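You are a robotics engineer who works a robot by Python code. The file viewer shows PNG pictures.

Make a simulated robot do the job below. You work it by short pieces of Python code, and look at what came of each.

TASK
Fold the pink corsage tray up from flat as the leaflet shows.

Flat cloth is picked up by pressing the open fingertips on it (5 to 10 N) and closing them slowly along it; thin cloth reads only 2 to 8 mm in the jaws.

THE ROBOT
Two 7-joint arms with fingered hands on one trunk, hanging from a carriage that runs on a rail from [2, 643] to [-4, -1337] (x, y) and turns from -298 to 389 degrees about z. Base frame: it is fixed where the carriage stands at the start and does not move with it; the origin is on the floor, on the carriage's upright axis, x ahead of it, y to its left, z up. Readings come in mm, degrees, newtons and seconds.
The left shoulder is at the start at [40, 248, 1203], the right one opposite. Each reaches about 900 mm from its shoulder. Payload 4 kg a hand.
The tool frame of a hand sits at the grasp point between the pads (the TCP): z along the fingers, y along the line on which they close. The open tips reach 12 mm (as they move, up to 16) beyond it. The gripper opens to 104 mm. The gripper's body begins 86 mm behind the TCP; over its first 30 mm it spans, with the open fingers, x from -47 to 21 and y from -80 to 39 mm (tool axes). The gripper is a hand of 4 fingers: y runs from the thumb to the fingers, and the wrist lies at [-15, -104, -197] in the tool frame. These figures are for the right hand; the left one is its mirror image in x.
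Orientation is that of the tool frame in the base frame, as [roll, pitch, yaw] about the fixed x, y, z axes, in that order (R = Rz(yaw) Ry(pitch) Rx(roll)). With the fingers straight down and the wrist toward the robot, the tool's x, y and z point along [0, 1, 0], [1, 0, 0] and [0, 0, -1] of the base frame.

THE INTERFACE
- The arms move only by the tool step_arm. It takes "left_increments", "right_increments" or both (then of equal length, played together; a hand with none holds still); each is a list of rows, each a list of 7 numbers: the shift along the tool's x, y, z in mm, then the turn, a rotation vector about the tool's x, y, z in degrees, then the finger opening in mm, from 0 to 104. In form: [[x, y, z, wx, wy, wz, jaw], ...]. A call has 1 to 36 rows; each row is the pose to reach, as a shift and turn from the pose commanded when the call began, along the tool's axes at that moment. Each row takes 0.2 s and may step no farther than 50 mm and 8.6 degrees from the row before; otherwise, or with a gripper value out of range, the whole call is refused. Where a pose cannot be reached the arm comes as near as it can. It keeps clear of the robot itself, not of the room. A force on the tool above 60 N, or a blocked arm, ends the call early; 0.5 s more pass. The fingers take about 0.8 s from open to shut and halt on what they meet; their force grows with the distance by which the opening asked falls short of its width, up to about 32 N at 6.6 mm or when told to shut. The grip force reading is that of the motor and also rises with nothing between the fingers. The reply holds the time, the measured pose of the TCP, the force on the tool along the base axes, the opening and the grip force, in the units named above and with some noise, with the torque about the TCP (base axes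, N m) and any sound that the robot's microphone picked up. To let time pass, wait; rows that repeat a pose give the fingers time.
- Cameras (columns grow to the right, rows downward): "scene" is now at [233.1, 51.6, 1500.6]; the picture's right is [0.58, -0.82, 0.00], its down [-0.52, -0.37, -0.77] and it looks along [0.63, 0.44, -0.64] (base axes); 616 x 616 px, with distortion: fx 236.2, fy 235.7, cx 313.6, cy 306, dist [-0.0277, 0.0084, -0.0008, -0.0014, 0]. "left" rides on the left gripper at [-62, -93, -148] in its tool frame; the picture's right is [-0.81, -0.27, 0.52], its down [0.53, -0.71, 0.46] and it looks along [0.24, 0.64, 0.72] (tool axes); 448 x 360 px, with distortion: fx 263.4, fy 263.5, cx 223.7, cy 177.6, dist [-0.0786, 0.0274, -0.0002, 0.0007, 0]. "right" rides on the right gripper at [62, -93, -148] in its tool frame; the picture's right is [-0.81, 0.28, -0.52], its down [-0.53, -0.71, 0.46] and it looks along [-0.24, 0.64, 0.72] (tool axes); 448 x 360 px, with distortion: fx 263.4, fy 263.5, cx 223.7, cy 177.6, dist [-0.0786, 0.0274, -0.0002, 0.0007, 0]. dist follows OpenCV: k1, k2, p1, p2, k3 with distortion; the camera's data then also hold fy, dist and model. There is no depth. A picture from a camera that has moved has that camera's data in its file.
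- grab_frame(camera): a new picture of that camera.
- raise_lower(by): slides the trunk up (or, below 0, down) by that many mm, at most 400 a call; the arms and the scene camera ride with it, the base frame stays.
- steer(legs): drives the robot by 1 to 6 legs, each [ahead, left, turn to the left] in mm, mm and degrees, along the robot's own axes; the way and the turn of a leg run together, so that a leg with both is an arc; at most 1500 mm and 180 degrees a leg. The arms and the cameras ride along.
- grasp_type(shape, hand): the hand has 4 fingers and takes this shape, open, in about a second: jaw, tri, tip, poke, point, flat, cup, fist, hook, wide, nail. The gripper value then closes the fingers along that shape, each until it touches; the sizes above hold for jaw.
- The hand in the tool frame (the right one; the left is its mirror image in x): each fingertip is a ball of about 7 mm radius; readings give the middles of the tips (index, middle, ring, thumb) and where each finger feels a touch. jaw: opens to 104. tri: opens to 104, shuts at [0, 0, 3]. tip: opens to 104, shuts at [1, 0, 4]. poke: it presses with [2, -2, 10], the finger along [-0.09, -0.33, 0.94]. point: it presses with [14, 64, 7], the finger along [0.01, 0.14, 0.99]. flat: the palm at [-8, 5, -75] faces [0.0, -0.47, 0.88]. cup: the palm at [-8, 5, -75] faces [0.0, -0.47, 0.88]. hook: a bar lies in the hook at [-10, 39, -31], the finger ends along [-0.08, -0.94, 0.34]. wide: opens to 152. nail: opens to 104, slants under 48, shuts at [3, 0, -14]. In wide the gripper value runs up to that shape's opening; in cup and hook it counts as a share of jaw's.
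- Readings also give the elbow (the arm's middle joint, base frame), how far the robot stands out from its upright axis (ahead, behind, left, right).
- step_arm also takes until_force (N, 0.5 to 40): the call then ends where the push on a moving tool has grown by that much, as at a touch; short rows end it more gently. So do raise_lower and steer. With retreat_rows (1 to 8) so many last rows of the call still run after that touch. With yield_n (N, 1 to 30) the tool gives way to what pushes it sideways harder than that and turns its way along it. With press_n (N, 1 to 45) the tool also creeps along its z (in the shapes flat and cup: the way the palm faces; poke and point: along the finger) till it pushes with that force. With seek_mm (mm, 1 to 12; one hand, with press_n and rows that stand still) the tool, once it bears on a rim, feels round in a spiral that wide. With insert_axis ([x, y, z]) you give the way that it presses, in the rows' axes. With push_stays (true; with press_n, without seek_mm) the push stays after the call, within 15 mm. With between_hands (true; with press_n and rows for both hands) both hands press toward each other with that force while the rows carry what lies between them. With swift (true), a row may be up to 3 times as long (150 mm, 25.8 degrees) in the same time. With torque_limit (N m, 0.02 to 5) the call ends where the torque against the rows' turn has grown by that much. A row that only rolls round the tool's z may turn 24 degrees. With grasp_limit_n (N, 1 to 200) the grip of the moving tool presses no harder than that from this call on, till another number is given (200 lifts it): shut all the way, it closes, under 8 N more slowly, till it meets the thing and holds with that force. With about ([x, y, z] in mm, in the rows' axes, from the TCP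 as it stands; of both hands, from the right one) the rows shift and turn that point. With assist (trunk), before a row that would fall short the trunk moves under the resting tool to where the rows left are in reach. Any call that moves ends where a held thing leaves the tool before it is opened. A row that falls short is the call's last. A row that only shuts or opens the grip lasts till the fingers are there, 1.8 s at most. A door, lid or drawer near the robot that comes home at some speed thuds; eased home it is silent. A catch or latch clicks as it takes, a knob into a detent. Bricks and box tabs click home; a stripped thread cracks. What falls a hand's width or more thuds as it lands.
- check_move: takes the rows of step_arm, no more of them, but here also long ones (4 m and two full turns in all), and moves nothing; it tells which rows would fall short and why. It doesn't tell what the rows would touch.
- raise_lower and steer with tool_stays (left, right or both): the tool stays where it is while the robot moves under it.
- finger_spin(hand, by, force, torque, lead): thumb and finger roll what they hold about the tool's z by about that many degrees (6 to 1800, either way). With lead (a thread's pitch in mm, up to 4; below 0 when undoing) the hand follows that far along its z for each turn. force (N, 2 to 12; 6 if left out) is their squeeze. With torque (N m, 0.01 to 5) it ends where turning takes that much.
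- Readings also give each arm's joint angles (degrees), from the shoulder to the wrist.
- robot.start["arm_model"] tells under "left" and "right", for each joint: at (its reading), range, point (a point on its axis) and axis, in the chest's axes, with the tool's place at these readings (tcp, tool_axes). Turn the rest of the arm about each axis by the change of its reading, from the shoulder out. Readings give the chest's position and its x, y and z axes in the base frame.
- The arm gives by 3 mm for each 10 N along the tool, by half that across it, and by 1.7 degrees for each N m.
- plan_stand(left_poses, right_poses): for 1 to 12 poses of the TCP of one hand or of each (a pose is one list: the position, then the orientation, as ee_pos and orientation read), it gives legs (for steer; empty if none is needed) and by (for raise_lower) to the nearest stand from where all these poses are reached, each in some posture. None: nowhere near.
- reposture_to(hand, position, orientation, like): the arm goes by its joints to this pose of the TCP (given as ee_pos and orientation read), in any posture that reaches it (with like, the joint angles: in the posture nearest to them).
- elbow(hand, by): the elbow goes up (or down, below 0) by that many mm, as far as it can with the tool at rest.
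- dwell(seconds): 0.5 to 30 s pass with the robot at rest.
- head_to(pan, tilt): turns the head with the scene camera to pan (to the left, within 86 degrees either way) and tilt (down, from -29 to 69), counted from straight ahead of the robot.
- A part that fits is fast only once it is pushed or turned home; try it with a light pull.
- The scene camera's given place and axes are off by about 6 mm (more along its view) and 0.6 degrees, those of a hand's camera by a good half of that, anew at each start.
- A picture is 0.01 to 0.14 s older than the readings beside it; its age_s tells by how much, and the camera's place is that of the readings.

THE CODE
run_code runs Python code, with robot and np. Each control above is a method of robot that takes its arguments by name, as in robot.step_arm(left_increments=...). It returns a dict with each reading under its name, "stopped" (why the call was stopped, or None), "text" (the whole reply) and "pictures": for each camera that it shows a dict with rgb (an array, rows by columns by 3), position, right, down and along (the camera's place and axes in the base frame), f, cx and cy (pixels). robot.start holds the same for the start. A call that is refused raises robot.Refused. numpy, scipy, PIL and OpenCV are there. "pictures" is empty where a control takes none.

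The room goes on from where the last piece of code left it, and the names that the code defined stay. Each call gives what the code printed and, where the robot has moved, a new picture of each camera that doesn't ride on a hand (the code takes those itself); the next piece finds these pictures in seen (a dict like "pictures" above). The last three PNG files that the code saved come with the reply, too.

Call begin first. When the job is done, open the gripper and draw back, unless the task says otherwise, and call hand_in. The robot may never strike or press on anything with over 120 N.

Request:
begin()

```text
The code runs in /workdir/runs/start0.
time_s: 0.0
left_ee_pos: [392.2, 424.8, 1078.5]
left_orientation: [180.0, -0.1, 89.8]
left_wrist_force: [-0.4, -1.0, -0.8]
left_ft_torque: [0.0, 0.04, 0.0]
left_gripper_width: 103.7
left_grip_force: 0.0
left_shape: jaw
left_fingertips: [[-5.6, 57.1, 2.6], [11.3, 59.3, 3.8], [28.0, 59.8, 0.0], [0.3, -59.0, 1.6]]
left_joint angles: [-18.7, 62.8, 46.3, 134.0, 70.8, -91.7, 22.3]
left_elbow: [17.4, 545.3, 1074.6]
right_ee_pos: [608.5, 50.0, 1154.8]
right_orientation: [-180.0, 0.0, 89.9]
right_wrist_force: [0.0, 0.6, -0.5]
right_ft_torque: [0.04, -0.01, 0.0]
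right_gripper_width: 103.7
right_grip_force: 0.0
right_shape: jaw
right_fingertips: [[6.2, 57.8, 3.0], [-11.0, 59.4, 3.9], [-27.8, 59.3, 0.0], [-0.6, -58.5, 1.9]]
right_joint angles: [96.3, 9.2, -74.7, 78.3, -121.6, 92.5, -115.8]
right_elbow: [360.9, -271.7, 1249.2]
trunk travel left (down, up): [-325.0, 438.0]
robot x, y, heading: [-0.7, -5.7, -0.0]
stands out: [684.0, 94.0, 623.0, 345.0]
chest position: [0.5, 0.0, 1203.5]
chest axes: [[1.0, 0.0, 0.0], [0.0, 1.0, 0.0], [0.0, 0.0, 1.0]]
head pan, tilt: [35.2, 40.0]
at 0 s; pictures: scene
```

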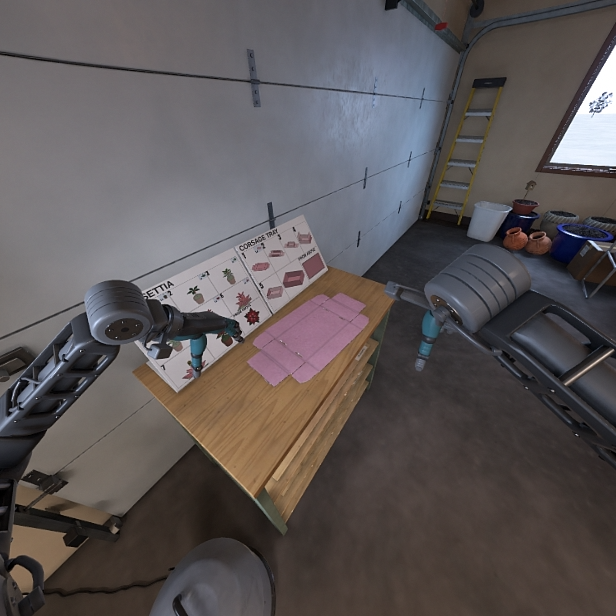

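```python
from PIL import Image
import cv2, json
def save(p,name,scale=1,box=None):
    im=Image.fromarray(p['rgb'])
    if box: im=im.crop(box)
    if scale!=1: im=im.resize((int(im.width*scale),int(im.height*scale)),Image.LANCZOS)
    im.save(name)
print(robot.start.keys())
print(robot.start['arm_model'])
s=robot.start['pictures']['scene']
print({k:v for k,v in s.items() if k!='rgb'})
save(s,'a.png',4,(130,200,400,420))
l=robot.grab_frame(camera='left');r=robot.grab_frame(camera='right')
print(l['text'])
save(l['pictures']['left'],'l.png',2);save(r['pictures']['right'],'r.png',2)
```

```text
dict_keys(['stopped', 'text', 'time_s', 'left_ee_pos', 'left_orientation', 'left_wrist_force', 'left_ft_torque', 'left_gripper_width', 'left_grip_force', 'left_shape', 'left_fingertips', 'left_joint angles', 'left_elbow', 'right_ee_pos', 'right_orientation', 'right_wrist_force', 'right_ft_torque', 'right_gripper_width', 'right_grip_force', 'right_shape', 'right_fingertips', 'right_joint angles', 'right_elbow', 'trunk travel left (down, up)', 'robot x, y, heading', 'stands out', 'chest position', 'chest axes', 'head pan, tilt', 'pictures', 'arm_model'])
{'left': {'at': [-18.71, 62.78, 46.34, 133.98, 70.77, -91.67, 22.27], 'range': [[-66.0, 170.0], [-23.0, 147.0], [-147.0, 147.0], [2.0, 144.0], [-164.0, 164.0], [-115.0, 115.0], [-172.0, 172.0]], 'point': [[40.0, 176.5, 0.0], [40.0, 248.3, 0.0], [25.7, 334.8, -42.2], [18.8, 547.0, -128.6], [115.1, 531.1, -64.7], [287.4, 440.4, 73.9], [320.5, 440.4, 30.0]], 'axis': [[0.0, -1.0, 0.0], [0.9472, 0.0, -0.3207], [0.1467, -0.8892, 0.4333], [0.4883, -0.3158, -0.8135], [-0.721, 0.3793, -0.58], [-0.3035, -0.9252, -0.2278], [-0.6018, 0.0007, 0.7987]], 'slides': [False, False, False, False, False, False, False], 'tcp': [391.8, 425.3, -123.3], 'tool_axes':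 [[0.0009, 1.0, -0.0002], [1.0, -0.0009, 0.0], [0.0, -0.0002, -1.0]]}, 'right': {'at': [96.25, 9.24, -74.68, 78.31, -121.62, 92.45, -115.78], 'range': [[-66.0, 170.0], [-23.0, 147.0], [-147.0, 147.0], [2.0, 144.0], [-164.0, 164.0], [-115.0, 115.0], [-172.0, 172.0]], 'point': [[40.0, -176.5, 0.0], [40.0, -248.3, 0.0], [135.5, -263.9, 10.5], [362.2, -271.1, 43.5], [427.1, -180.7, 78.2], [504.0, 34.3, 148.9], [537.1, 34.3, 104.9]], 'axis': [[0.0, -1.0, 0.0], [0.1089, 0.0, -0.9941], [0.9811, -0.1607, 0.1075], [-0.1472, -0.2608, 0.9541], [0.3215, 0.8996, 0.2956], [-0.7193, 0.435, -0.5417], [0.6015, -0.0001, -0.7988]], 'slides': [False, False, False, False, False, False, False], 'tcp': [608.4, 49.3, -48.4], 'tool_axes': [[0.0001, 1.0, 0.0], [1.0, -0.0001, -0.0003], [-0.0003, 0.0, -1.0]]}}
{'position': array([ 233.1,   51.6, 1500.6]), 'right': array([ 0.5763, -0.8172,  0.    ]), 'down': array([-0.5249, -0.3702, -0.7664]), 'along': array([ 0.6263,  0.4417, -0.6423]), 'f': 236.2, 'cx': 313.6, 'cy': 306.0, 'fy': 235.7, 'dist': array([-0.0277,  0.0084, -0.0008, -0.0014,  0.    ]), 'model': 'radial', 'age_s': 0.041}
taken
at 0 s; pictures: a.png, l.png, r.png
```

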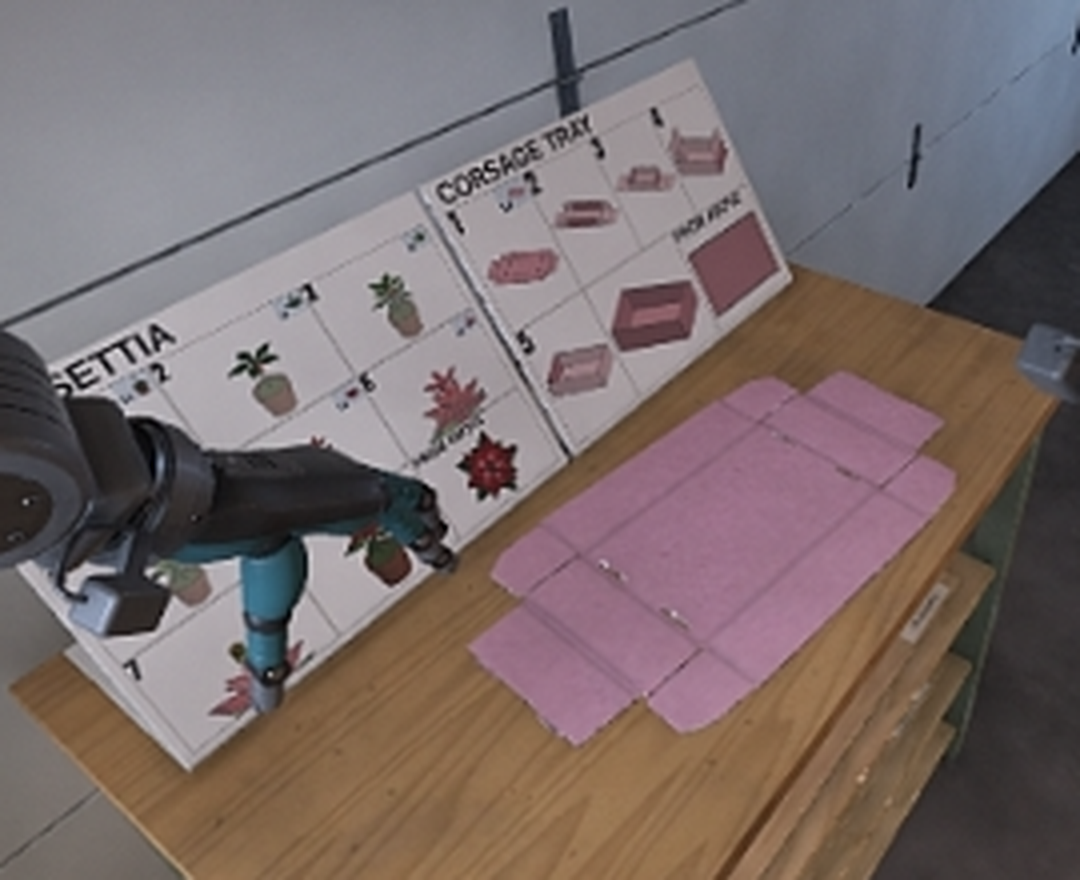

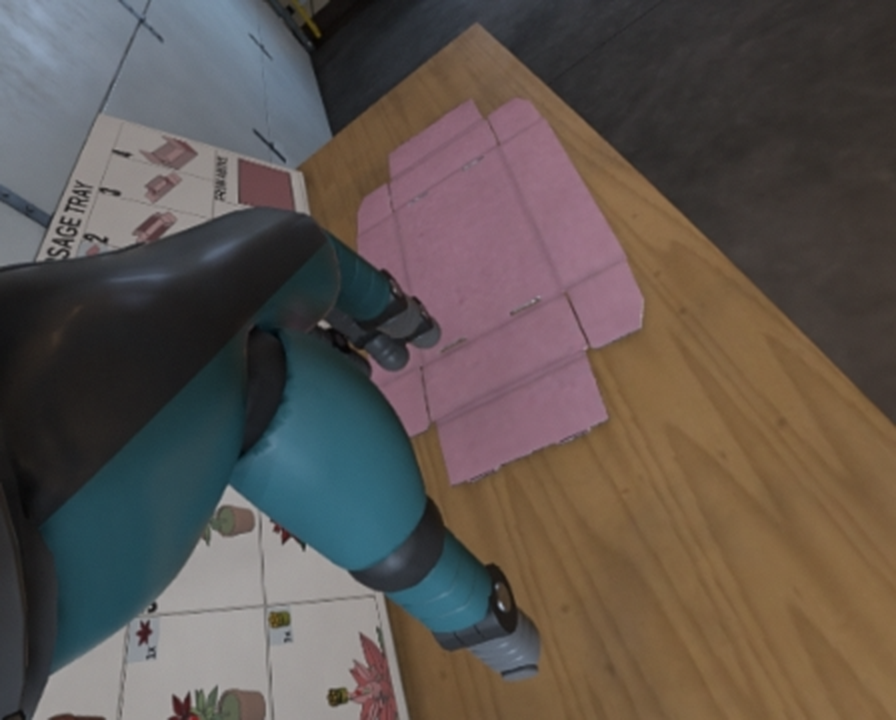

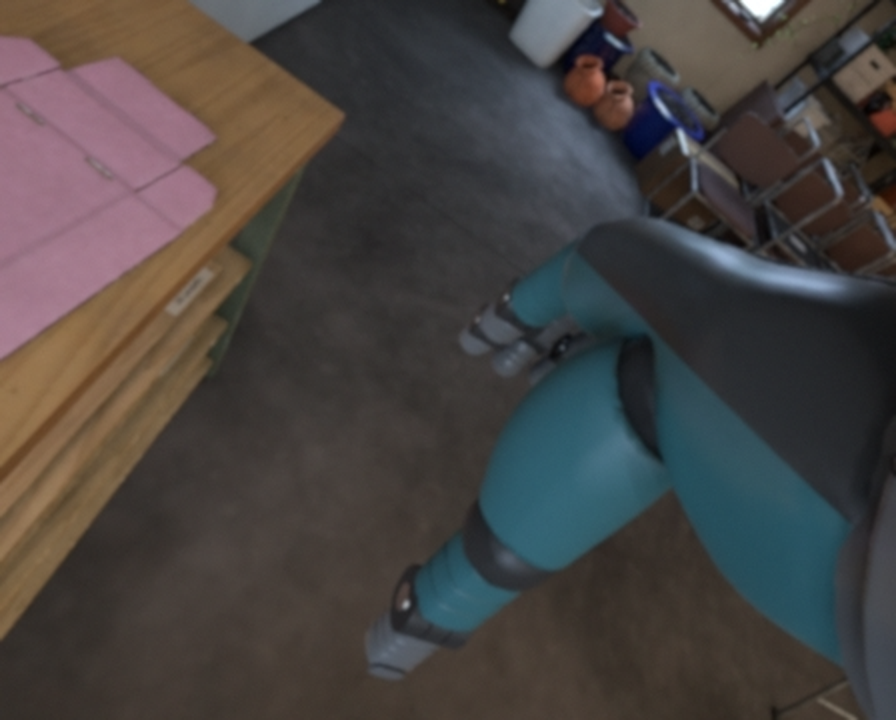

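```python
from scipy.spatial.transform import Rotation as Rot
np.set_printoptions(precision=1,suppress=True,linewidth=150)
def Kof(p): return np.array([[p['f'],0,p['cx']],[0,p.get('fy',p['f']),p['cy']],[0,0,1.]])
def Rc(p): return np.array([p['right'],p['down'],p['along']],float).T
def ray(p,uv):
    u=cv2.undistortPointsIter(np.array([[uv]],float),Kof(p),np.array(p['dist'],float),None,None,(3,50,1e-9))[0,0]
    d=Rc(p)@np.array([u[0],u[1],1.]); return np.array(p['position'],float),d/np.linalg.norm(d)
def onz(p,uv,z):
    o,d=ray(p,uv); return o+d*(z-o[2])/d[2]
def proj(p,P):
    P=np.atleast_2d(np.array(P,float)); q=(P-np.array(p['position']))@Rc(p)
    return cv2.projectPoints(q,np.zeros(3),np.zeros(3),Kof(p),np.array(p['dist'],float))[0][:,0]
def tri(*obs):
    A=np.zeros((3,3));b=np.zeros(3);rs=[]
    for p,uv in obs:
        o,d=ray(p,uv);M=np.eye(3)-np.outer(d,d);A+=M;b+=M@o;rs.append((o,M))
    X=np.linalg.solve(A,b);return X,[round(float(np.linalg.norm(M@(X-o))),1) for o,M in rs]
L=l['pictures']['left'];R_=r['pictures']['right']
def S(u,v): return (130+u/4-.375,200+v/4-.375)
def H(u,v): return (u/2-.25,v/2-.25)
print(tri((s,S(469,648)),(L,H(451,485))))
print(tri((s,S(577,745)),(L,H(608,420))))
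print(tri((s,S(943,424)),(L,H(472,99)),(R_,H(215,138))))
print(tri((s,S(842,371)),(L,H(389,156)),(R_,H(117,57))))
print(tri((s,S(699,648)),(L,H(566,291))))
print(tri((s,S(882,487)),(L,H(498,145)),(R_,H(135,190))))
print('corner',tri((L,H(477,23)),(R_,H(345,117))))
```

```text
(array([516.9, 536.8, 824.6]), [6.1, 6.1])
(array([494.4, 387.6, 833.7]), [2.4, 2.4])
(array([999.3, 317.9, 851.5]), [2.1, 5.0, 3.7])
(array([1025.6,  459.6,  846.2]), [2.0, 5.9, 4.0])
(array([615.4, 358.6, 851.6]), [4.1, 4.1])
(array([876.4, 327.4, 848. ]), [1.5, 4.5, 3.2])
corner (array([1206.2,  234.6,  841.6]), [6.4, 6.4])
at 0 s; pictures: none, as the robot has not moved
```

```python
Z=848
for n,uv in dict(benchNL=S(8,688),benchFL=S(797,263),leafNear=S(190,770),leafMid=S(572,460),leafFar=S(793,280),benchNR=(254,497),benchFR=(396,288)).items(): print(n,onz(s,uv,Z))
for n,uv in dict(w1=(196,444),w2=(130,510),w3=(362,276),w4=(420,219),leg=(284,534)).items(): print(n,onz(s,uv,0))
print(tri((s,S(692,59)),(L,H(100,114))))
print(tri((s,S(793,280)),(L,H(303,173))))
for n,uv in dict(a=S(469,648),b=S(577,745),c=S(943,424),d=S(842,371),e=S(699,648),f=S(882,487),g=S(581,555),h=S(759,421)).items(): print(n,onz(s,uv,Z))
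o=robot.head_to(pan=60,tilt=45)
save(robot.grab_frame(camera='scene')['pictures']['scene'],'a.png',1.5)
o=robot.head_to(pan=0,tilt=69)
```

```text
benchNL [254.7 791.8 848. ]
benchFL [1197.9  630.6  848. ]
leafNear [301.  602.6 848. ]
leafMid [726.7 606.4 848. ]
leafFar [1157.6  611.3  848. ]
benchNR [256.8 228.4 848. ]
benchFR [1204.3  256.9  848. ]
w1 [266.3 917.8   0. ]
w2 [-102.3  916.4    0. ]
w3 [2469.4  936.2    0. ]
w4 [4789.8  924.1    0. ]
leg [270.2 243.7   0. ]
(array([1123. ,  744. , 1121.9]), [2.3, 2.3])
(array([1144.9,  605.7,  859.9]), [3.6, 3.6])
a [501.4 515.4 848. ]
b [486.4 379.3 848. ]
c [1000.3  319.1  848. ]
d [1020.4  456.8  848. ]
e [613.2 357.5 848. ]
f [875.2 325.8 848. ]
g [634.2 509.7 848. ]
h [890.  484.3 848. ]
at 3 s; pictures: scene, a.png
```

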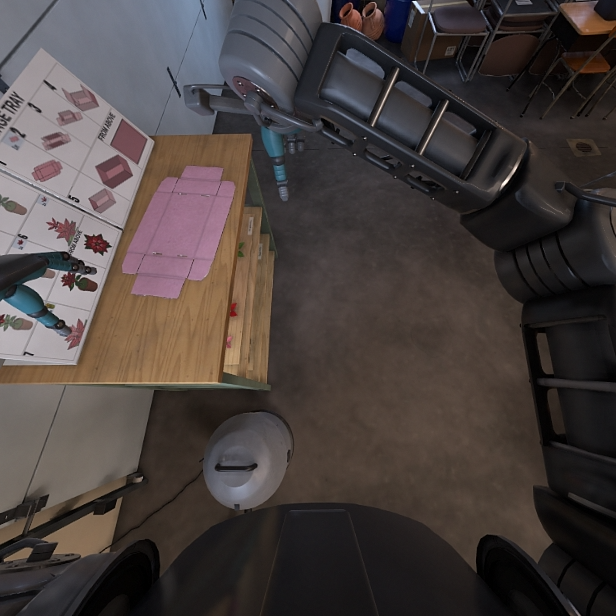

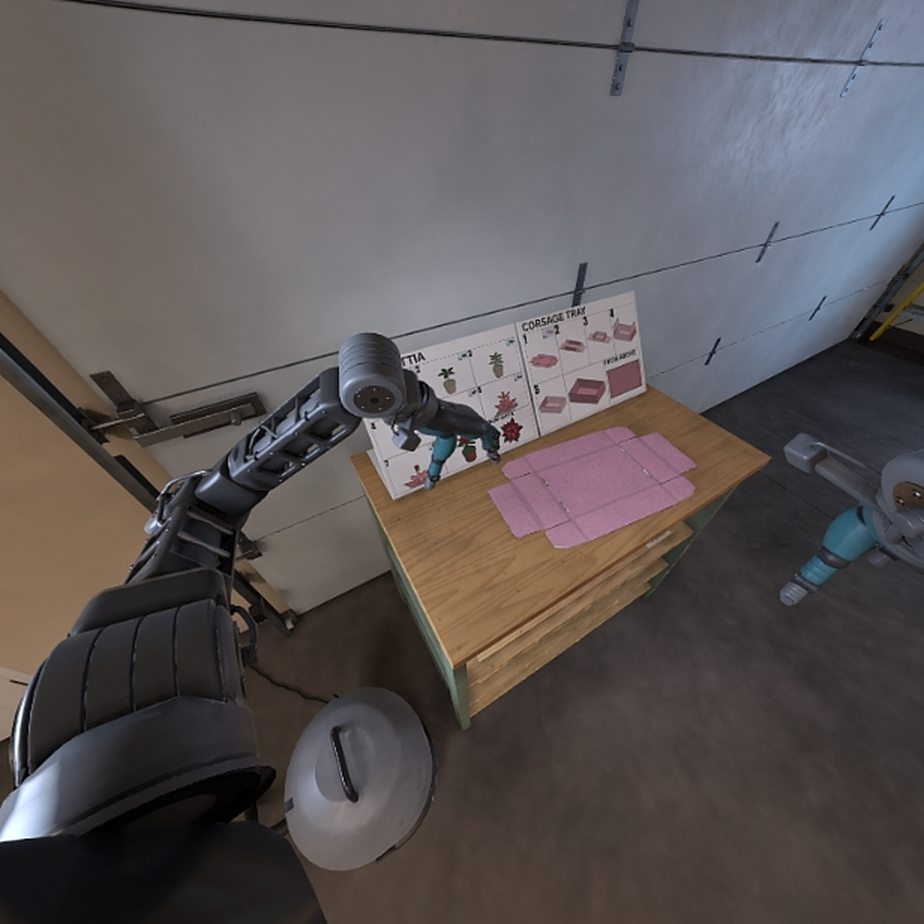

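```python
lib = r'''
def RM(rpy): return Rot.from_euler('xyz',rpy,degrees=True).as_matrix()
def RPY(R): return Rot.from_matrix(R).as_euler('xyz',degrees=True)
def RV(ax,deg):
    ax=np.array(ax,float); return Rot.from_rotvec(ax/np.linalg.norm(ax)*np.radians(deg)).as_matrix()
def U(v): v=np.array(v,float); return v/np.linalg.norm(v)
def frame(z,y):
    z=U(z);y=np.array(y,float);y=U(y-z*(y@z));return np.array([np.cross(y,z),y,z]).T
ST={}
CMD={}
JAW={'left':104,'right':104}
def upd(o):
    for k,v in o.items():
        if k not in('pictures',): ST[k]=v
    return o
def meas(h): return np.array(ST[h+'_ee_pos'],float),RM(ST[h+'_orientation'])
def sync(h=None):
    for k in ([h] if h else ['left','right']): CMD[k]=meas(k)
def show(o=None,hs=('left','right')):
    for h in hs:
        print(h,ST[h+'_ee_pos'],ST[h+'_orientation'],'F',ST[h+'_wrist_force'],'w',ST[h+'_gripper_width'],'g',ST[h+'_grip_force'],'el',ST[h+'_elbow'])
    if o is not None:
        if o['stopped']: print('STOPPED',o['stopped'])
        for ln in o['text'].split('\n'):
            if any(w in ln.lower() for w in('sound','touch','click','short','heard','note')): print('  >',ln)
def interp(p0,R0,p1,R1,n):
    rv=Rot.from_matrix(R0.T@R1).as_rotvec()
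    return [(p0+(p1-p0)*t,R0@Rot.from_rotvec(rv*t).as_matrix()) for t in np.arange(1,n+1)/n]
def nsteps(p0,R0,p1,R1,mm,deg):
    return max(1,int(np.ceil(np.linalg.norm(p1-p0)/mm)),int(np.ceil(np.degrees(Rot.from_matrix(R0.T@R1).magnitude())/deg)))
def densify(h,wps,mm=30,deg=7,start=None):
    p,R=start or CMD[h];out=[]
    for w in wps:
        p1=np.array(w[0],float) if w[0] is not None else p;R1=w[1] if len(w)>1 and w[1] is not None else R
        out+=interp(p,R,p1,R1,nsteps(p,R,p1,R1,mm,deg));p,R=p1,R1
    return out
def rows(h,poses,jaw=None):
    p0,R0=CMD[h];j=JAW[h] if jaw is None else jaw
    js=j if hasattr(j,'__len__') else [j]*len(poses)
    return [[float(x) for x in list(R0.T@(p-p0))+list(np.degrees(Rot.from_matrix(R0.T@R).as_rotvec()))+[jj]] for (p,R),jj in zip(poses,js)]
def play(P,jaw=None,quiet=False,**kw):
    jaw=jaw or {}
    n=max(len(v) for v in P.values())
    P={h:list(v)+[v[-1]]*(n-len(v)) for h,v in P.items()}
    for i in range(0,n,36):
        a={}
        for h,v in P.items():
            j=jaw.get(h)
            if hasattr(j,'__len__'): j=j[i:i+36]
            a[h+'_increments']=rows(h,v[i:i+36],j)
        o=upd(robot.step_arm(**a,**kw))
        for h,v in P.items():
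            JAW[h]=a[h+'_increments'][-1][6]
            CMD[h]=v[i:i+36][-1]
            if o['stopped'] or 'press_n' in kw or 'yield_n' in kw or np.linalg.norm(CMD[h][0]-meas(h)[0])>12:
                if not o['stopped'] and 'press_n' not in kw: print('!! off',h,CMD[h][0]-meas(h)[0])
                sync(h)
        if o['stopped']: break
    if not quiet: show(o,tuple(P))
    return o
def go(h,*wps,mm=30,deg=7,jaw=None,quiet=False,**kw):
    return play({h:densify(h,wps,mm,deg)},{h:jaw},quiet,**kw)
def chk(h,*wps):
    ps=[];p,R=CMD[h]
    for w in wps:
        p=np.array(w[0],float) if w[0] is not None else p;R=w[1] if len(w)>1 and w[1] is not None else R
        ps.append((p,R))
    o=robot.check_move(**{h+'_increments':rows(h,ps)});print(o['text']);return o
def pic(c,name=None,scale=2,box=None):
    p=robot.grab_frame(camera=c)['pictures'][c]
    if name: save(p,name,scale,box)
    return p
def shape(h,s):
    o=upd(robot.grasp_type(shape=s,hand=h));JAW[h]=152 if s=='wide' else 104;print(h,s,ST[h+'_fingertips'],ST[h+'_gripper_width']);return o
CAMP={'left':np.array([-62,-93,-148.]),'right':np.array([62,-93,-148.])}
CAMR={'left':np.array([[-.81,-.27,.52],[.53,-.71,.46],[.24,.64,.72]]).T,'right':np.array([[-.81,.28,-.52],[-.53,-.71,.46],[-.24,.64,.72]]).T}
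for k in CAMR:
    u_,_,v_=np.linalg.svd(CAMR[k]);CAMR[k]=u_@v_
def campose(h,pos,target,down):
    a=U(np.array(target,float)-pos);d=np.array(down,float);d=U(d-a*(d@a));Rw=np.array([np.cross(d,a),d,a]).T
    R=Rw@CAMR[h].T;return np.array(pos,float)-R@CAMP[h],R
'''
exec(lib)
upd(robot.dwell(seconds=0.5));sync();show()
for dn in ([0,0,-1],[-.5,0,-1]):
    p,R=campose('right',np.array([830,400,1150.]),[990,660,960],dn)
    print(p,RPY(R),'wrist',p+R@[-15,-104,-197])
    chk('right',(p,R))
print(ST['text'])
```

```text
left [392.2, 424.8, 1078.5] [180.0, -0.1, 89.9] F [1.4, 0.2, 0.9] w 103.7 g 0.0 el [17.4, 545.3, 1074.6]
right [608.5, 50.0, 1154.8] [-180.0, 0.0, 89.9] F [-0.2, 0.6, -0.1] w 103.7 g 0.0 el [360.9, -271.7, 1249.2]
[ 901.1  516.4 1024.3] [161.2 -35.5 142.9] wrist [ 884.1  326.3 1140.2]
right hand would fall short: row 1 (row 1: joint 2 at its end (1 is at the shoulder); short by 389.0 mm and 41.0 degrees; no clear posture reaches the last pose from here; with assist the robot looks for a place from which the rows are in reach)
right fingertips at the last pose, as now bent (base frame): [[937.0, 558.0, 1040.0], [949.0, 551.0, 1030.0], [961.0, 540.0, 1023.0], [857.0, 479.0, 1007.0]]
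[ 890.3  524.9 1026.9] [168.  -54.7 125.6] wrist [ 860.5  321.3 1113.5]
right hand would fall short: row 1 (row 1: joint 2 at its end (1 is at the shoulder); short by 386.0 mm and 43.0 degrees; no clear posture reaches the last pose from here; with assist the robot looks for a place from which the rows are in reach)
right fingertips at the last pose, as now bent (base frame): [[938.0, 555.0, 1037.0], [945.0, 548.0, 1022.0], [952.0, 537.0, 1011.0], [836.0, 501.0, 1018.0]]
time_s: 3.5
left_ee_pos: [392.2, 424.8, 1078.5]
left_orientation: [180.0, -0.1, 89.9]
left_wrist_force: [1.4, 0.2, 0.9]
left_mean force: [0.07, 0.52, 0.13]
left_ft_torque: [0.0, -0.02, 0.0]
left_gripper_width: 103.7
left_grip_force: 0.0
left_shape: jaw
left_fingertips: [[-5.6, 57.1, 2.6], [11.3, 59.3, 3.8], [28.0, 59.8, 0.0], [0.3, -59.0, 1.6]]
left_joint angles: [-18.7, 62.8, 46.3, 134.0, 70.8, -91.7, 22.3]
left_elbow: [17.4, 545.3, 1074.6]
right_ee_pos: [608.5, 50.0, 1154.8]
right_orientation: [-180.0, 0.0, 89.9]
right_wrist_force: [-0.2, 0.6, -0.1]
right_mean force: [-0.2, -0.23, -0.08]
right_ft_torque: [0.01, -0.02, -0.03]
right_gripper_width: 103.7
right_grip_force: 0.0
right_shape: jaw
right_fingertips: [[6.2, 57.8, 3.0], [-11.0, 59.4, 3.9], [-27.8, 59.3, 0.0], [-0.6, -58.5, 1.9]]
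right_joint angles: [96.3, 9.2, -74.7, 78.3, -121.6, 92.5, -115.8]
right_elbow: [360.9, -271.7, 1249.2]
trunk travel left (down, up): [-325.0, 438.0]
robot x, y, heading: [-0.7, -5.7, -0.0]
stands out: [684.0, 94.0, 623.0, 345.0]
chest position: [0.5, 0.0, 1203.5]
chest axes: [[1.0, 0.0, 0.0], [0.0, 1.0, 0.0], [0.0, 0.0, 1.0]]
head pan, tilt: [0.0, 68.8]
at 4 s; pictures: scene
```

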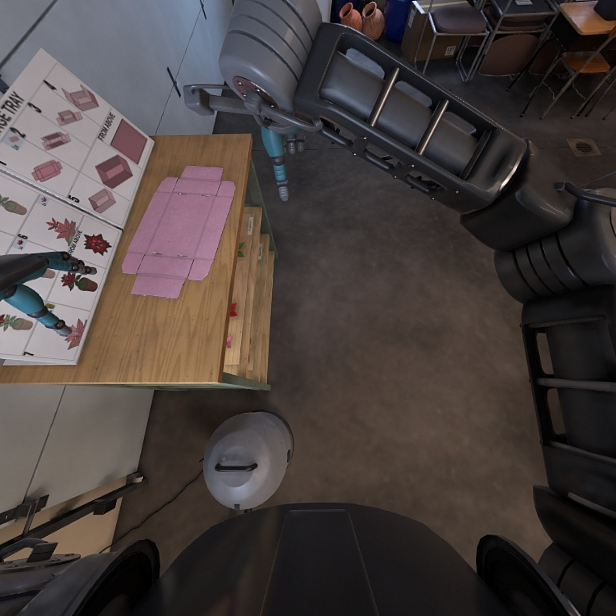

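```python
lib2=r'''
from scipy.optimize import least_squares
AM=robot.start['arm_model']
def fk(h,q,full=False):
    m=AM[h];R=np.eye(3);t=np.zeros(3);pts=[];axs=[]
    for i in range(7):
        a=np.array(m['axis'][i]);p=np.array(m['point'][i]);pts.append(R@p+t);axs.append(R@a)
        Ri=RV(a,q[i]-m['at'][i]);t=R@(p-Ri@p)+t;R=R@Ri
    P=R@np.array(m['tcp'])+t;Rt=R@np.array(m['tool_axes']).T
    return (P,Rt,np.array(pts),np.array(axs)) if full else (P,Rt)
def chest(): return np.array(ST['chest position'],float),np.array(ST['chest axes'],float).T
def ik(h,p,R,q0=None,ch=None,iters=60,mar=3):
    c,Cr=ch or chest();p=Cr.T@(np.array(p,float)-c);R=Cr.T@R
    rg=np.array(AM[h]['range']);lo=rg[:,0]+mar;hi=rg[:,1]-mar
    q=np.clip(np.array(ST[h+'_joint angles'] if q0 is None else q0,float),lo,hi)
    for it in range(iters):
        P,Rt,pts,axs=fk(h,q,True)
        e=np.r_[p-P,200*Rot.from_matrix(R@Rt.T).as_rotvec()]
        if np.linalg.norm(e)<0.5: break
        J=np.r_[np.cross(axs,P-pts).T,200*axs.T]
        act=np.ones(7,bool)
        for _ in range(3):
            Ja=J*act;dq=np.degrees(Ja.T@np.linalg.solve(Ja@Ja.T+100*np.eye(6),e))
            bad=((q<=lo+1e-6)&(dq<0))|((q>=hi-1e-6)&(dq>0))
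            if not bad.any(): break
            act&=~bad
        dq*=min(1,20/np.abs(dq).max());q=np.clip(q+dq,lo,hi)
    return q,np.linalg.norm(e),(Cr@pts.T).T+c
def mkch(y,head,z): return np.array([0,y,z],float),RV([0,0,1],head)
'''
exec(lib2)
print(fk('left',ST['left_joint angles']))
for h in AM:
    P,Rt,pts,axs=fk(h,[0,0,0,0,0,0,0],True);print(h,P,'\n',pts,'\n',axs)
for cp in ([650,420,1150.],[720,420,1150.],[780,420,1150.]):
  for dn in ([0,0,-1],[-1,0,-1],[-1,0,0]):
    p,R=campose('left',np.array(cp),[950,660,980],dn)
    q,e,pts=ik('left',p,R)
    print(cp,dn,p,RPY(R),'wrist',p+R@[15,-104,-197],round(e),q)
```

```text
(array([ 391.7,  425. , -123.5]), array([[ 0.,  1., -0.],
       [ 1., -0., -0.],
       [-0., -0., -1.]]))
left [   4.7  233.2 -896.3] 
 [[  40.   176.5    0. ]
 [  40.   248.3    0. ]
 [  40.   248.2  -97.3]
 [  70.8  248.3 -324.4]
 [  40.   248.3 -437. ]
 [  40.   248.2 -676. ]
 [  40.   248.2 -730.9]] 
 [[ 0. -1.  0.]
 [ 1.  0.  0.]
 [-0.  0.  1.]
 [-0. -1.  0.]
 [ 0.  0.  1.]
 [ 0. -1.  0.]
 [-0.  0.  1.]]
right [   4.9 -233.3 -896.4] 
 [[  40.  -176.5    0. ]
 [  40.  -248.3    0. ]
 [  40.  -248.3  -97.3]
 [  70.8 -248.3 -324.5]
 [  40.1 -248.3 -436.9]
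 [  40.1 -248.2 -675.9]
 [  40.1 -248.3 -731. ]] 
 [[ 0. -1.  0.]
 [-1.  0. -0.]
 [ 0. -0. -1.]
 [-0. -1.  0.]
 [ 0. -0. -1.]
 [ 0. -1.  0.]
 [ 0. -0. -1.]]
[650, 420, 1150.0] [0, 0, -1] [ 769.8  514.6 1044.6] [151.3  35.7 128.1] wrist [ 571.7  466.  1135.6] 0 [ 42.8  41.3 -17.4  73.9  10.9 -46.1  72.3]
[650, 420, 1150.0] [-1, 0, -1] [ 761.   527.8 1047.7] [153.9  11.3 118.1] wrist [ 583.1  478.6 1173.3] 0 [-61.  130.8  34.4  69.9  45.9 -25.6  99. ]
[650, 420, 1150.0] [-1, 0, 0] [ 755.9  543.7 1061.2] [164.3 -20.1 102.2] wrist [ 614.7  470.8 1218. ] 0 [-59.5 139.1  29.9  60.5  80.1 -29.   38.5]
[720, 420, 1150.0] [0, 0, -1] [ 822.   525.1 1036.2] [155.3  35.7 138. ] wrist [ 635.8  454.8 1137.5] 26 [-63.  144.   20.2  62.5  41.2 -25.2 151.2]
[720, 420, 1150.0] [-1, 0, -1] [ 810.5  538.9 1040.2] [157.8   8.4 124.6] wrist [ 649.7  471.3 1179.6] 23 [-63.  144.   22.5  56.7  68.5 -21.9  93.3]
[720, 420, 1150.0] [-1, 0, 0] [ 805.   554.  1053.9] [168.8 -21.2 106.7] wrist [ 684.7  467.  1220.7] 39 [-63.  144.   27.7  52.6  86.7 -28.5  38. ]
[780, 420, 1150.0] [0, 0, -1] [ 861.9  534.1 1028.9] [158.9  35.6 148.6] wrist [ 691.3  441.5 1139.2] 71 [-63.  144.   22.3  61.   51.1 -27.9 145.1]
[780, 420, 1150.0] [-1, 0, -1] [ 847.2  548.1 1033.9] [161.5   5.3 131.4] wrist [ 707.2  463.3 1185.7] 68 [-63.  144.   24.   56.1  70.4 -25.5  92.3]
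[780, 420, 1150.0] [-1, 0, 0] [ 841.2  562.3 1048. ] [173.5 -22.8 111.5] wrist [ 745.4  463.  1223.5] 84 [-63.  144.   27.9  52.5  83.8 -29.6  43. ]
at 4 s; pictures: none, as the robot has not moved
```

```python
p,R=campose('left',np.array([680,430,1130.]),[930,670,970],[-.4,0,-1])
chk('left',([550,430,1090],None),(p,R))
o=go('left',([550,430,1090],None),(p,R))
A=pic('left','l.png',3)
```

```text
every row is in reach
left fingertips at the last pose, as now bent (base frame): [[823.0, 577.0, 1048.0], [814.0, 590.0, 1041.0], [803.0, 603.0, 1038.0], [749.0, 501.0, 998.0]]
left [783.6, 541.5, 1024.2] [153.5, 22.2, 128.0] F [-0.2, 0.6, 0.0] w 103.8 g 0.0 el [277.1, 458.6, 1276.8]
at 7 s; pictures: scene, l.png
```

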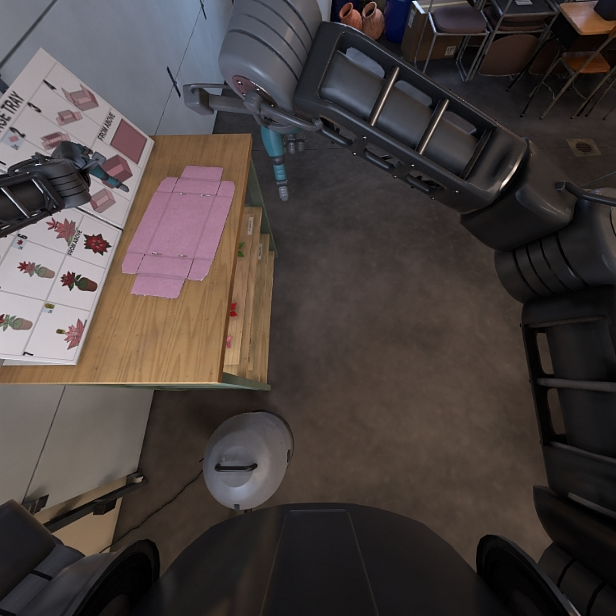

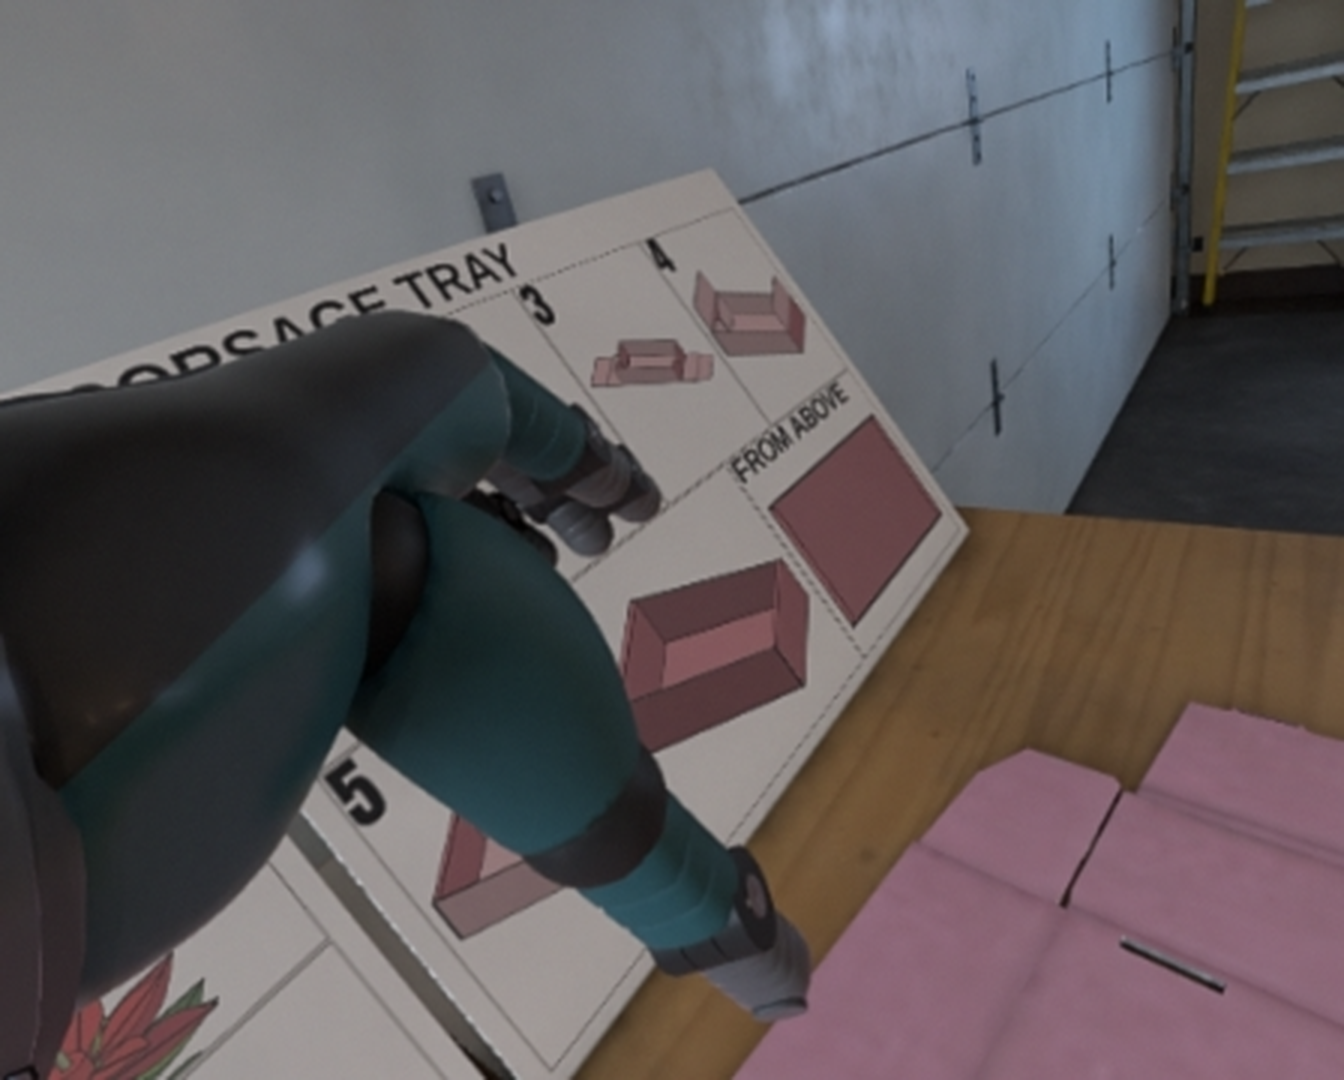

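```python
p,R=campose('left',np.array([700,450,1110.]),[780,630,900],[-.4,0,-1])
print(p,p+R@[15,-104,-197],p+R@[0,74,11])
chk('left',(p,R))
o=go('left',(p,R))
B=pic('left','l.png',3)
```

```text
[728.9 548.1 955.3] [ 616.2  478.4 1135. ] [765.  613.2 948.3]
every row is in reach
left fingertips at the last pose, as now bent (base frame): [[760.0, 598.0, 958.0], [747.0, 606.0, 952.0], [731.0, 615.0, 951.0], [702.0, 496.0, 952.0]]
left [727.9, 548.0, 956.3] [177.3, 16.0, 152.4] F [0.0, -0.5, 0.2] w 103.8 g 0.1 el [299.9, 431.7, 1281.3]
at 8 s; pictures: scene, l.png
```

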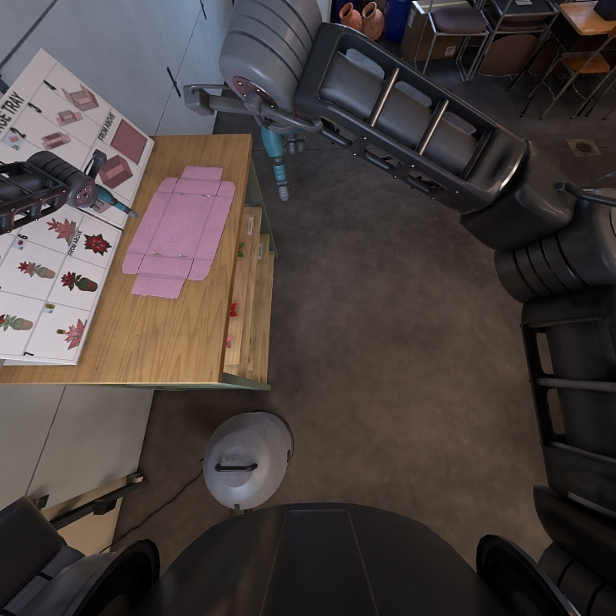

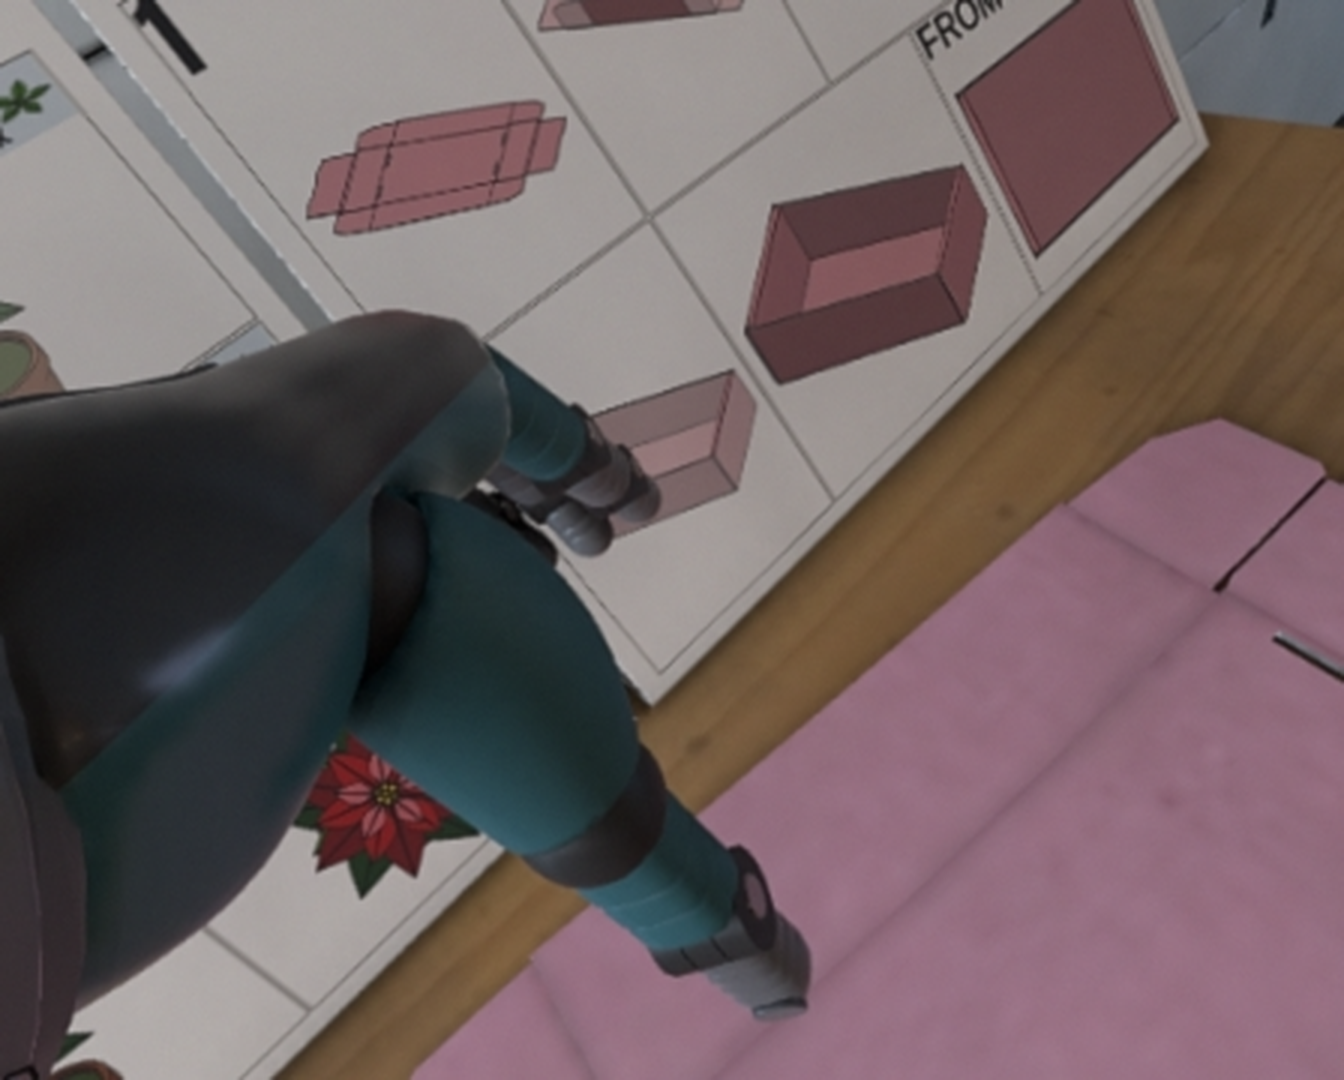

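```python
p,R=campose('left',np.array([710,460,1150.]),[830,660,1010],[-.4,0,-1])
print(p,p+R@[15,-104,-197],p+R@[0,74,11])
o=go('left',(p,R))
C=pic('left','l.png',3)
save(C,'a.png',6,(170,0,400,170))
```

```text
[ 772.5  584.9 1028. ] [ 624.4  489.8 1165.4] [ 812.3  646.7 1041.9]
left [771.5, 589.4, 1028.5] [160.5, 18.7, 143.8] F [0.5, 0.2, 0.2] w 103.8 g 0.0 el [297.9, 429.1, 1288.9]
at 10 s; pictures: scene, l.png, a.png
```

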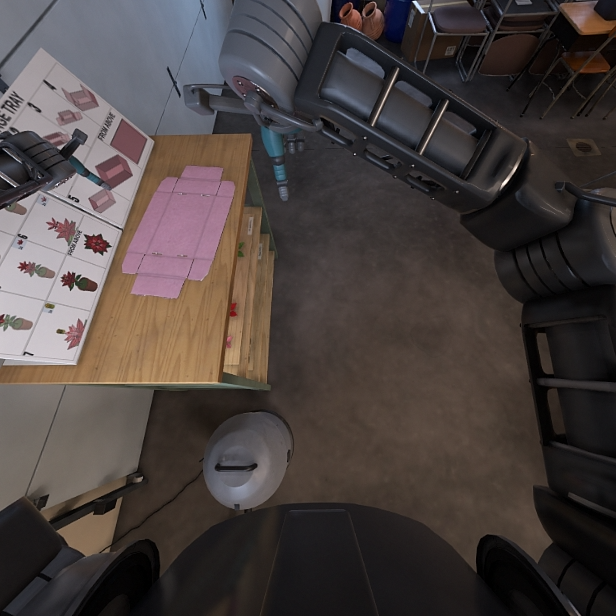

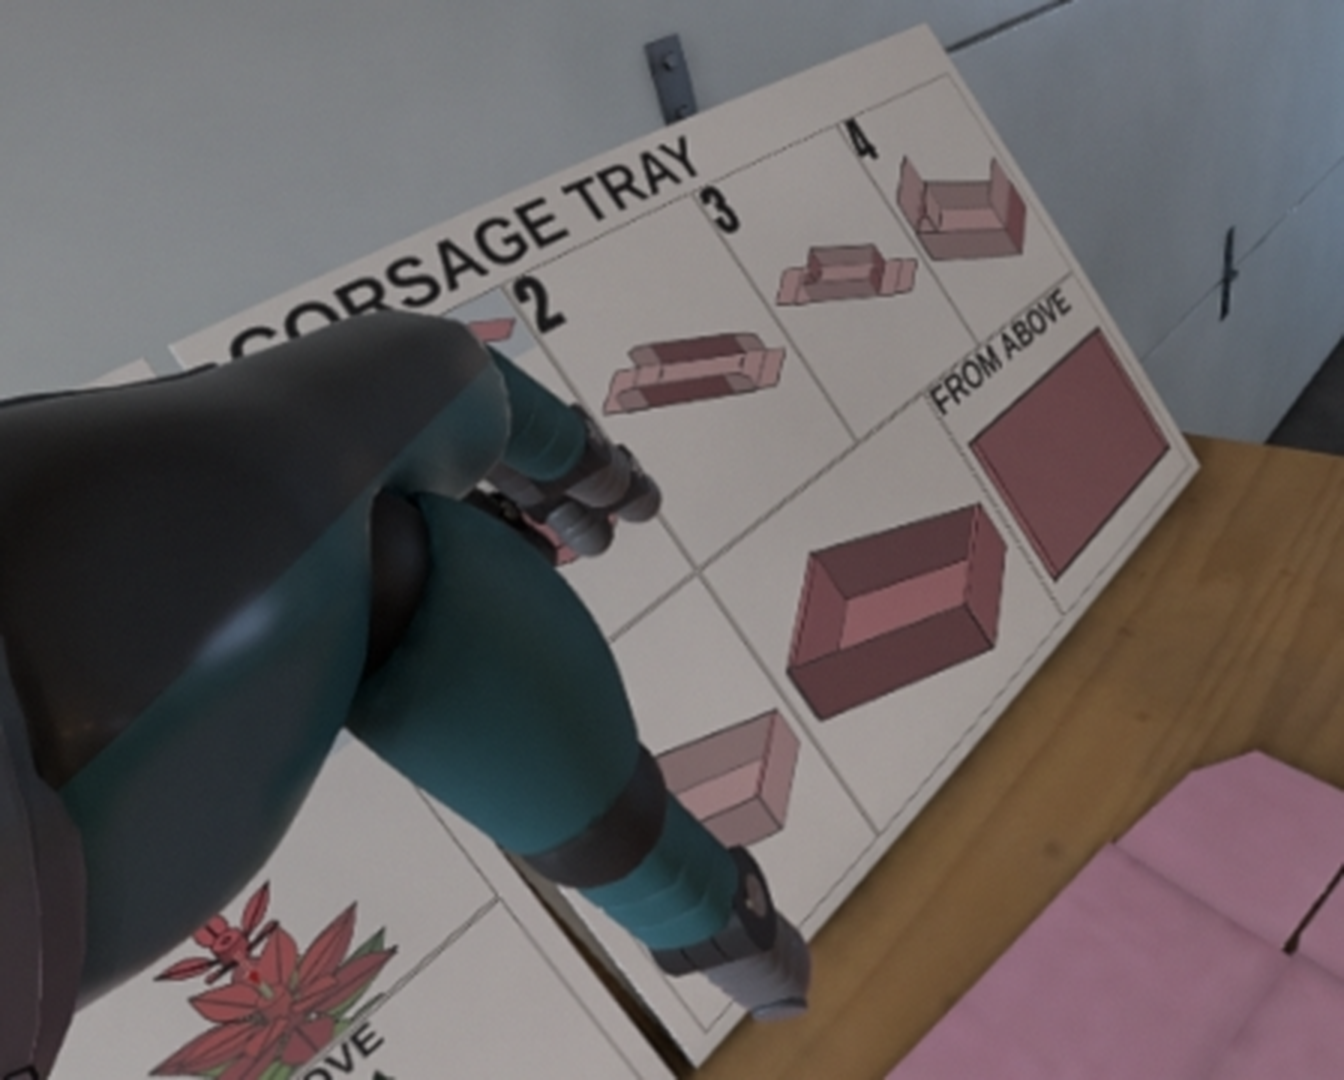

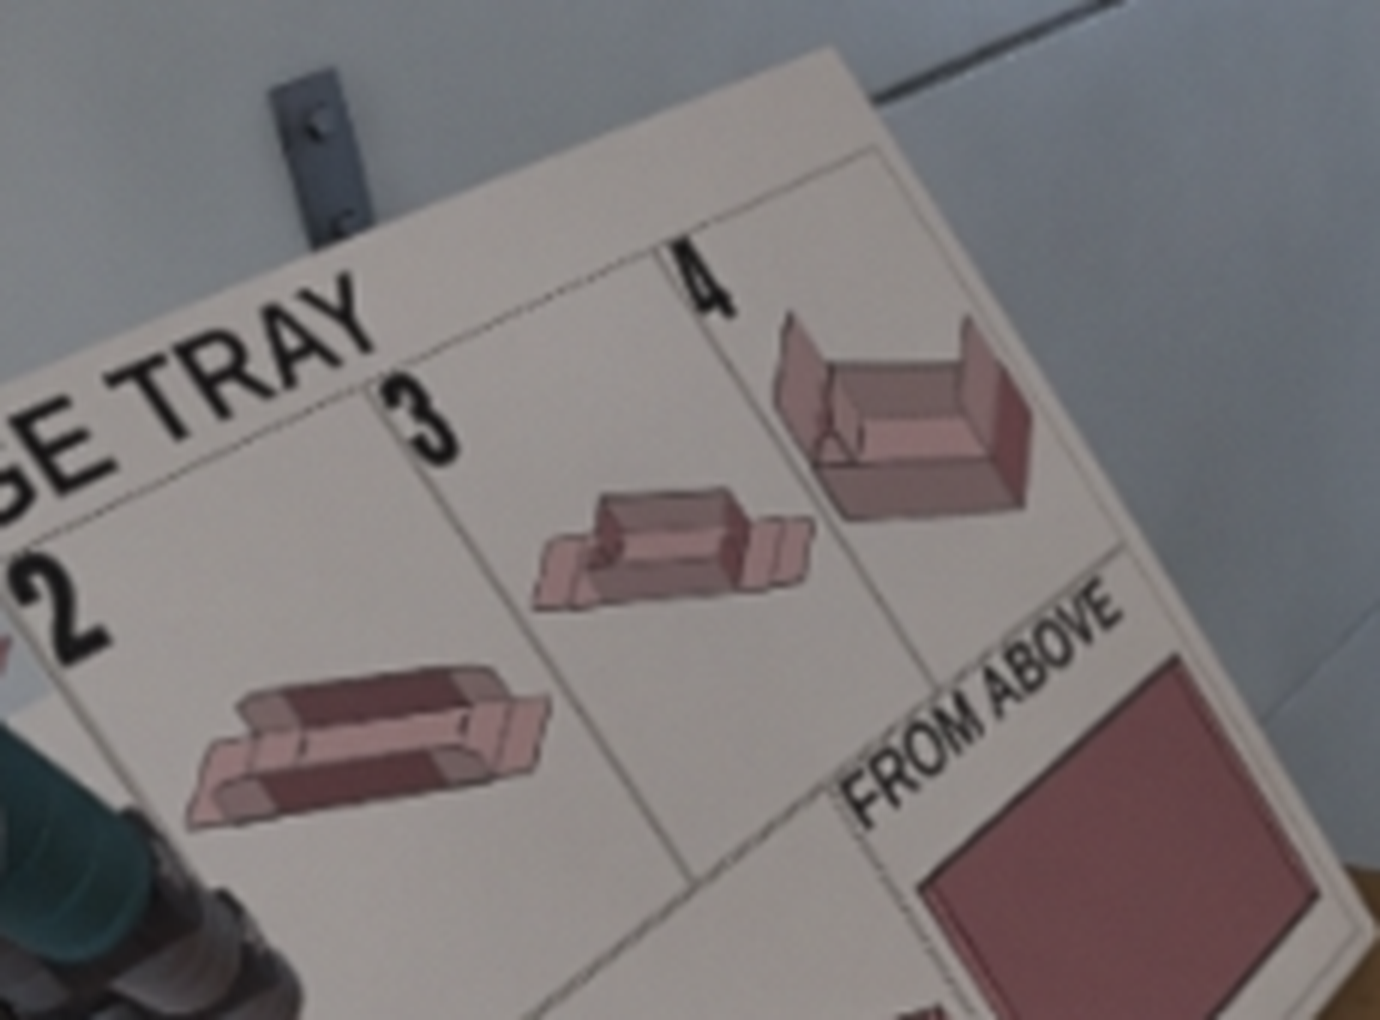

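```python
o=go('left',([700,500,1050],None),quiet=True)
p,R=campose('left',np.array([620,400,1170.]),[660,470,848],[-1,0.3,0])
print(p,RPY(R),p+R@[15,-104,-197])
chk('left',(p,R))
o=go('left',(p,R))
D=pic('left','l.png',3)
```

```text
[608.7 447.9 991.2] [-148.2    4.1  104.5] [ 615.8  481.8 1211.8]
every row is in reach
left fingertips at the last pose, as now bent (base frame): [[657.0, 452.0, 960.0], [653.0, 469.0, 957.0], [651.0, 486.0, 959.0], [558.0, 438.0, 1022.0]]
left [608.1, 447.1, 992.3] [-148.3, 4.6, 104.4] F [0.0, 0.0, -0.6] w 103.8 g 0.1 el [268.0, 465.0, 1280.8]
at 14 s; pictures: scene, l.png
```

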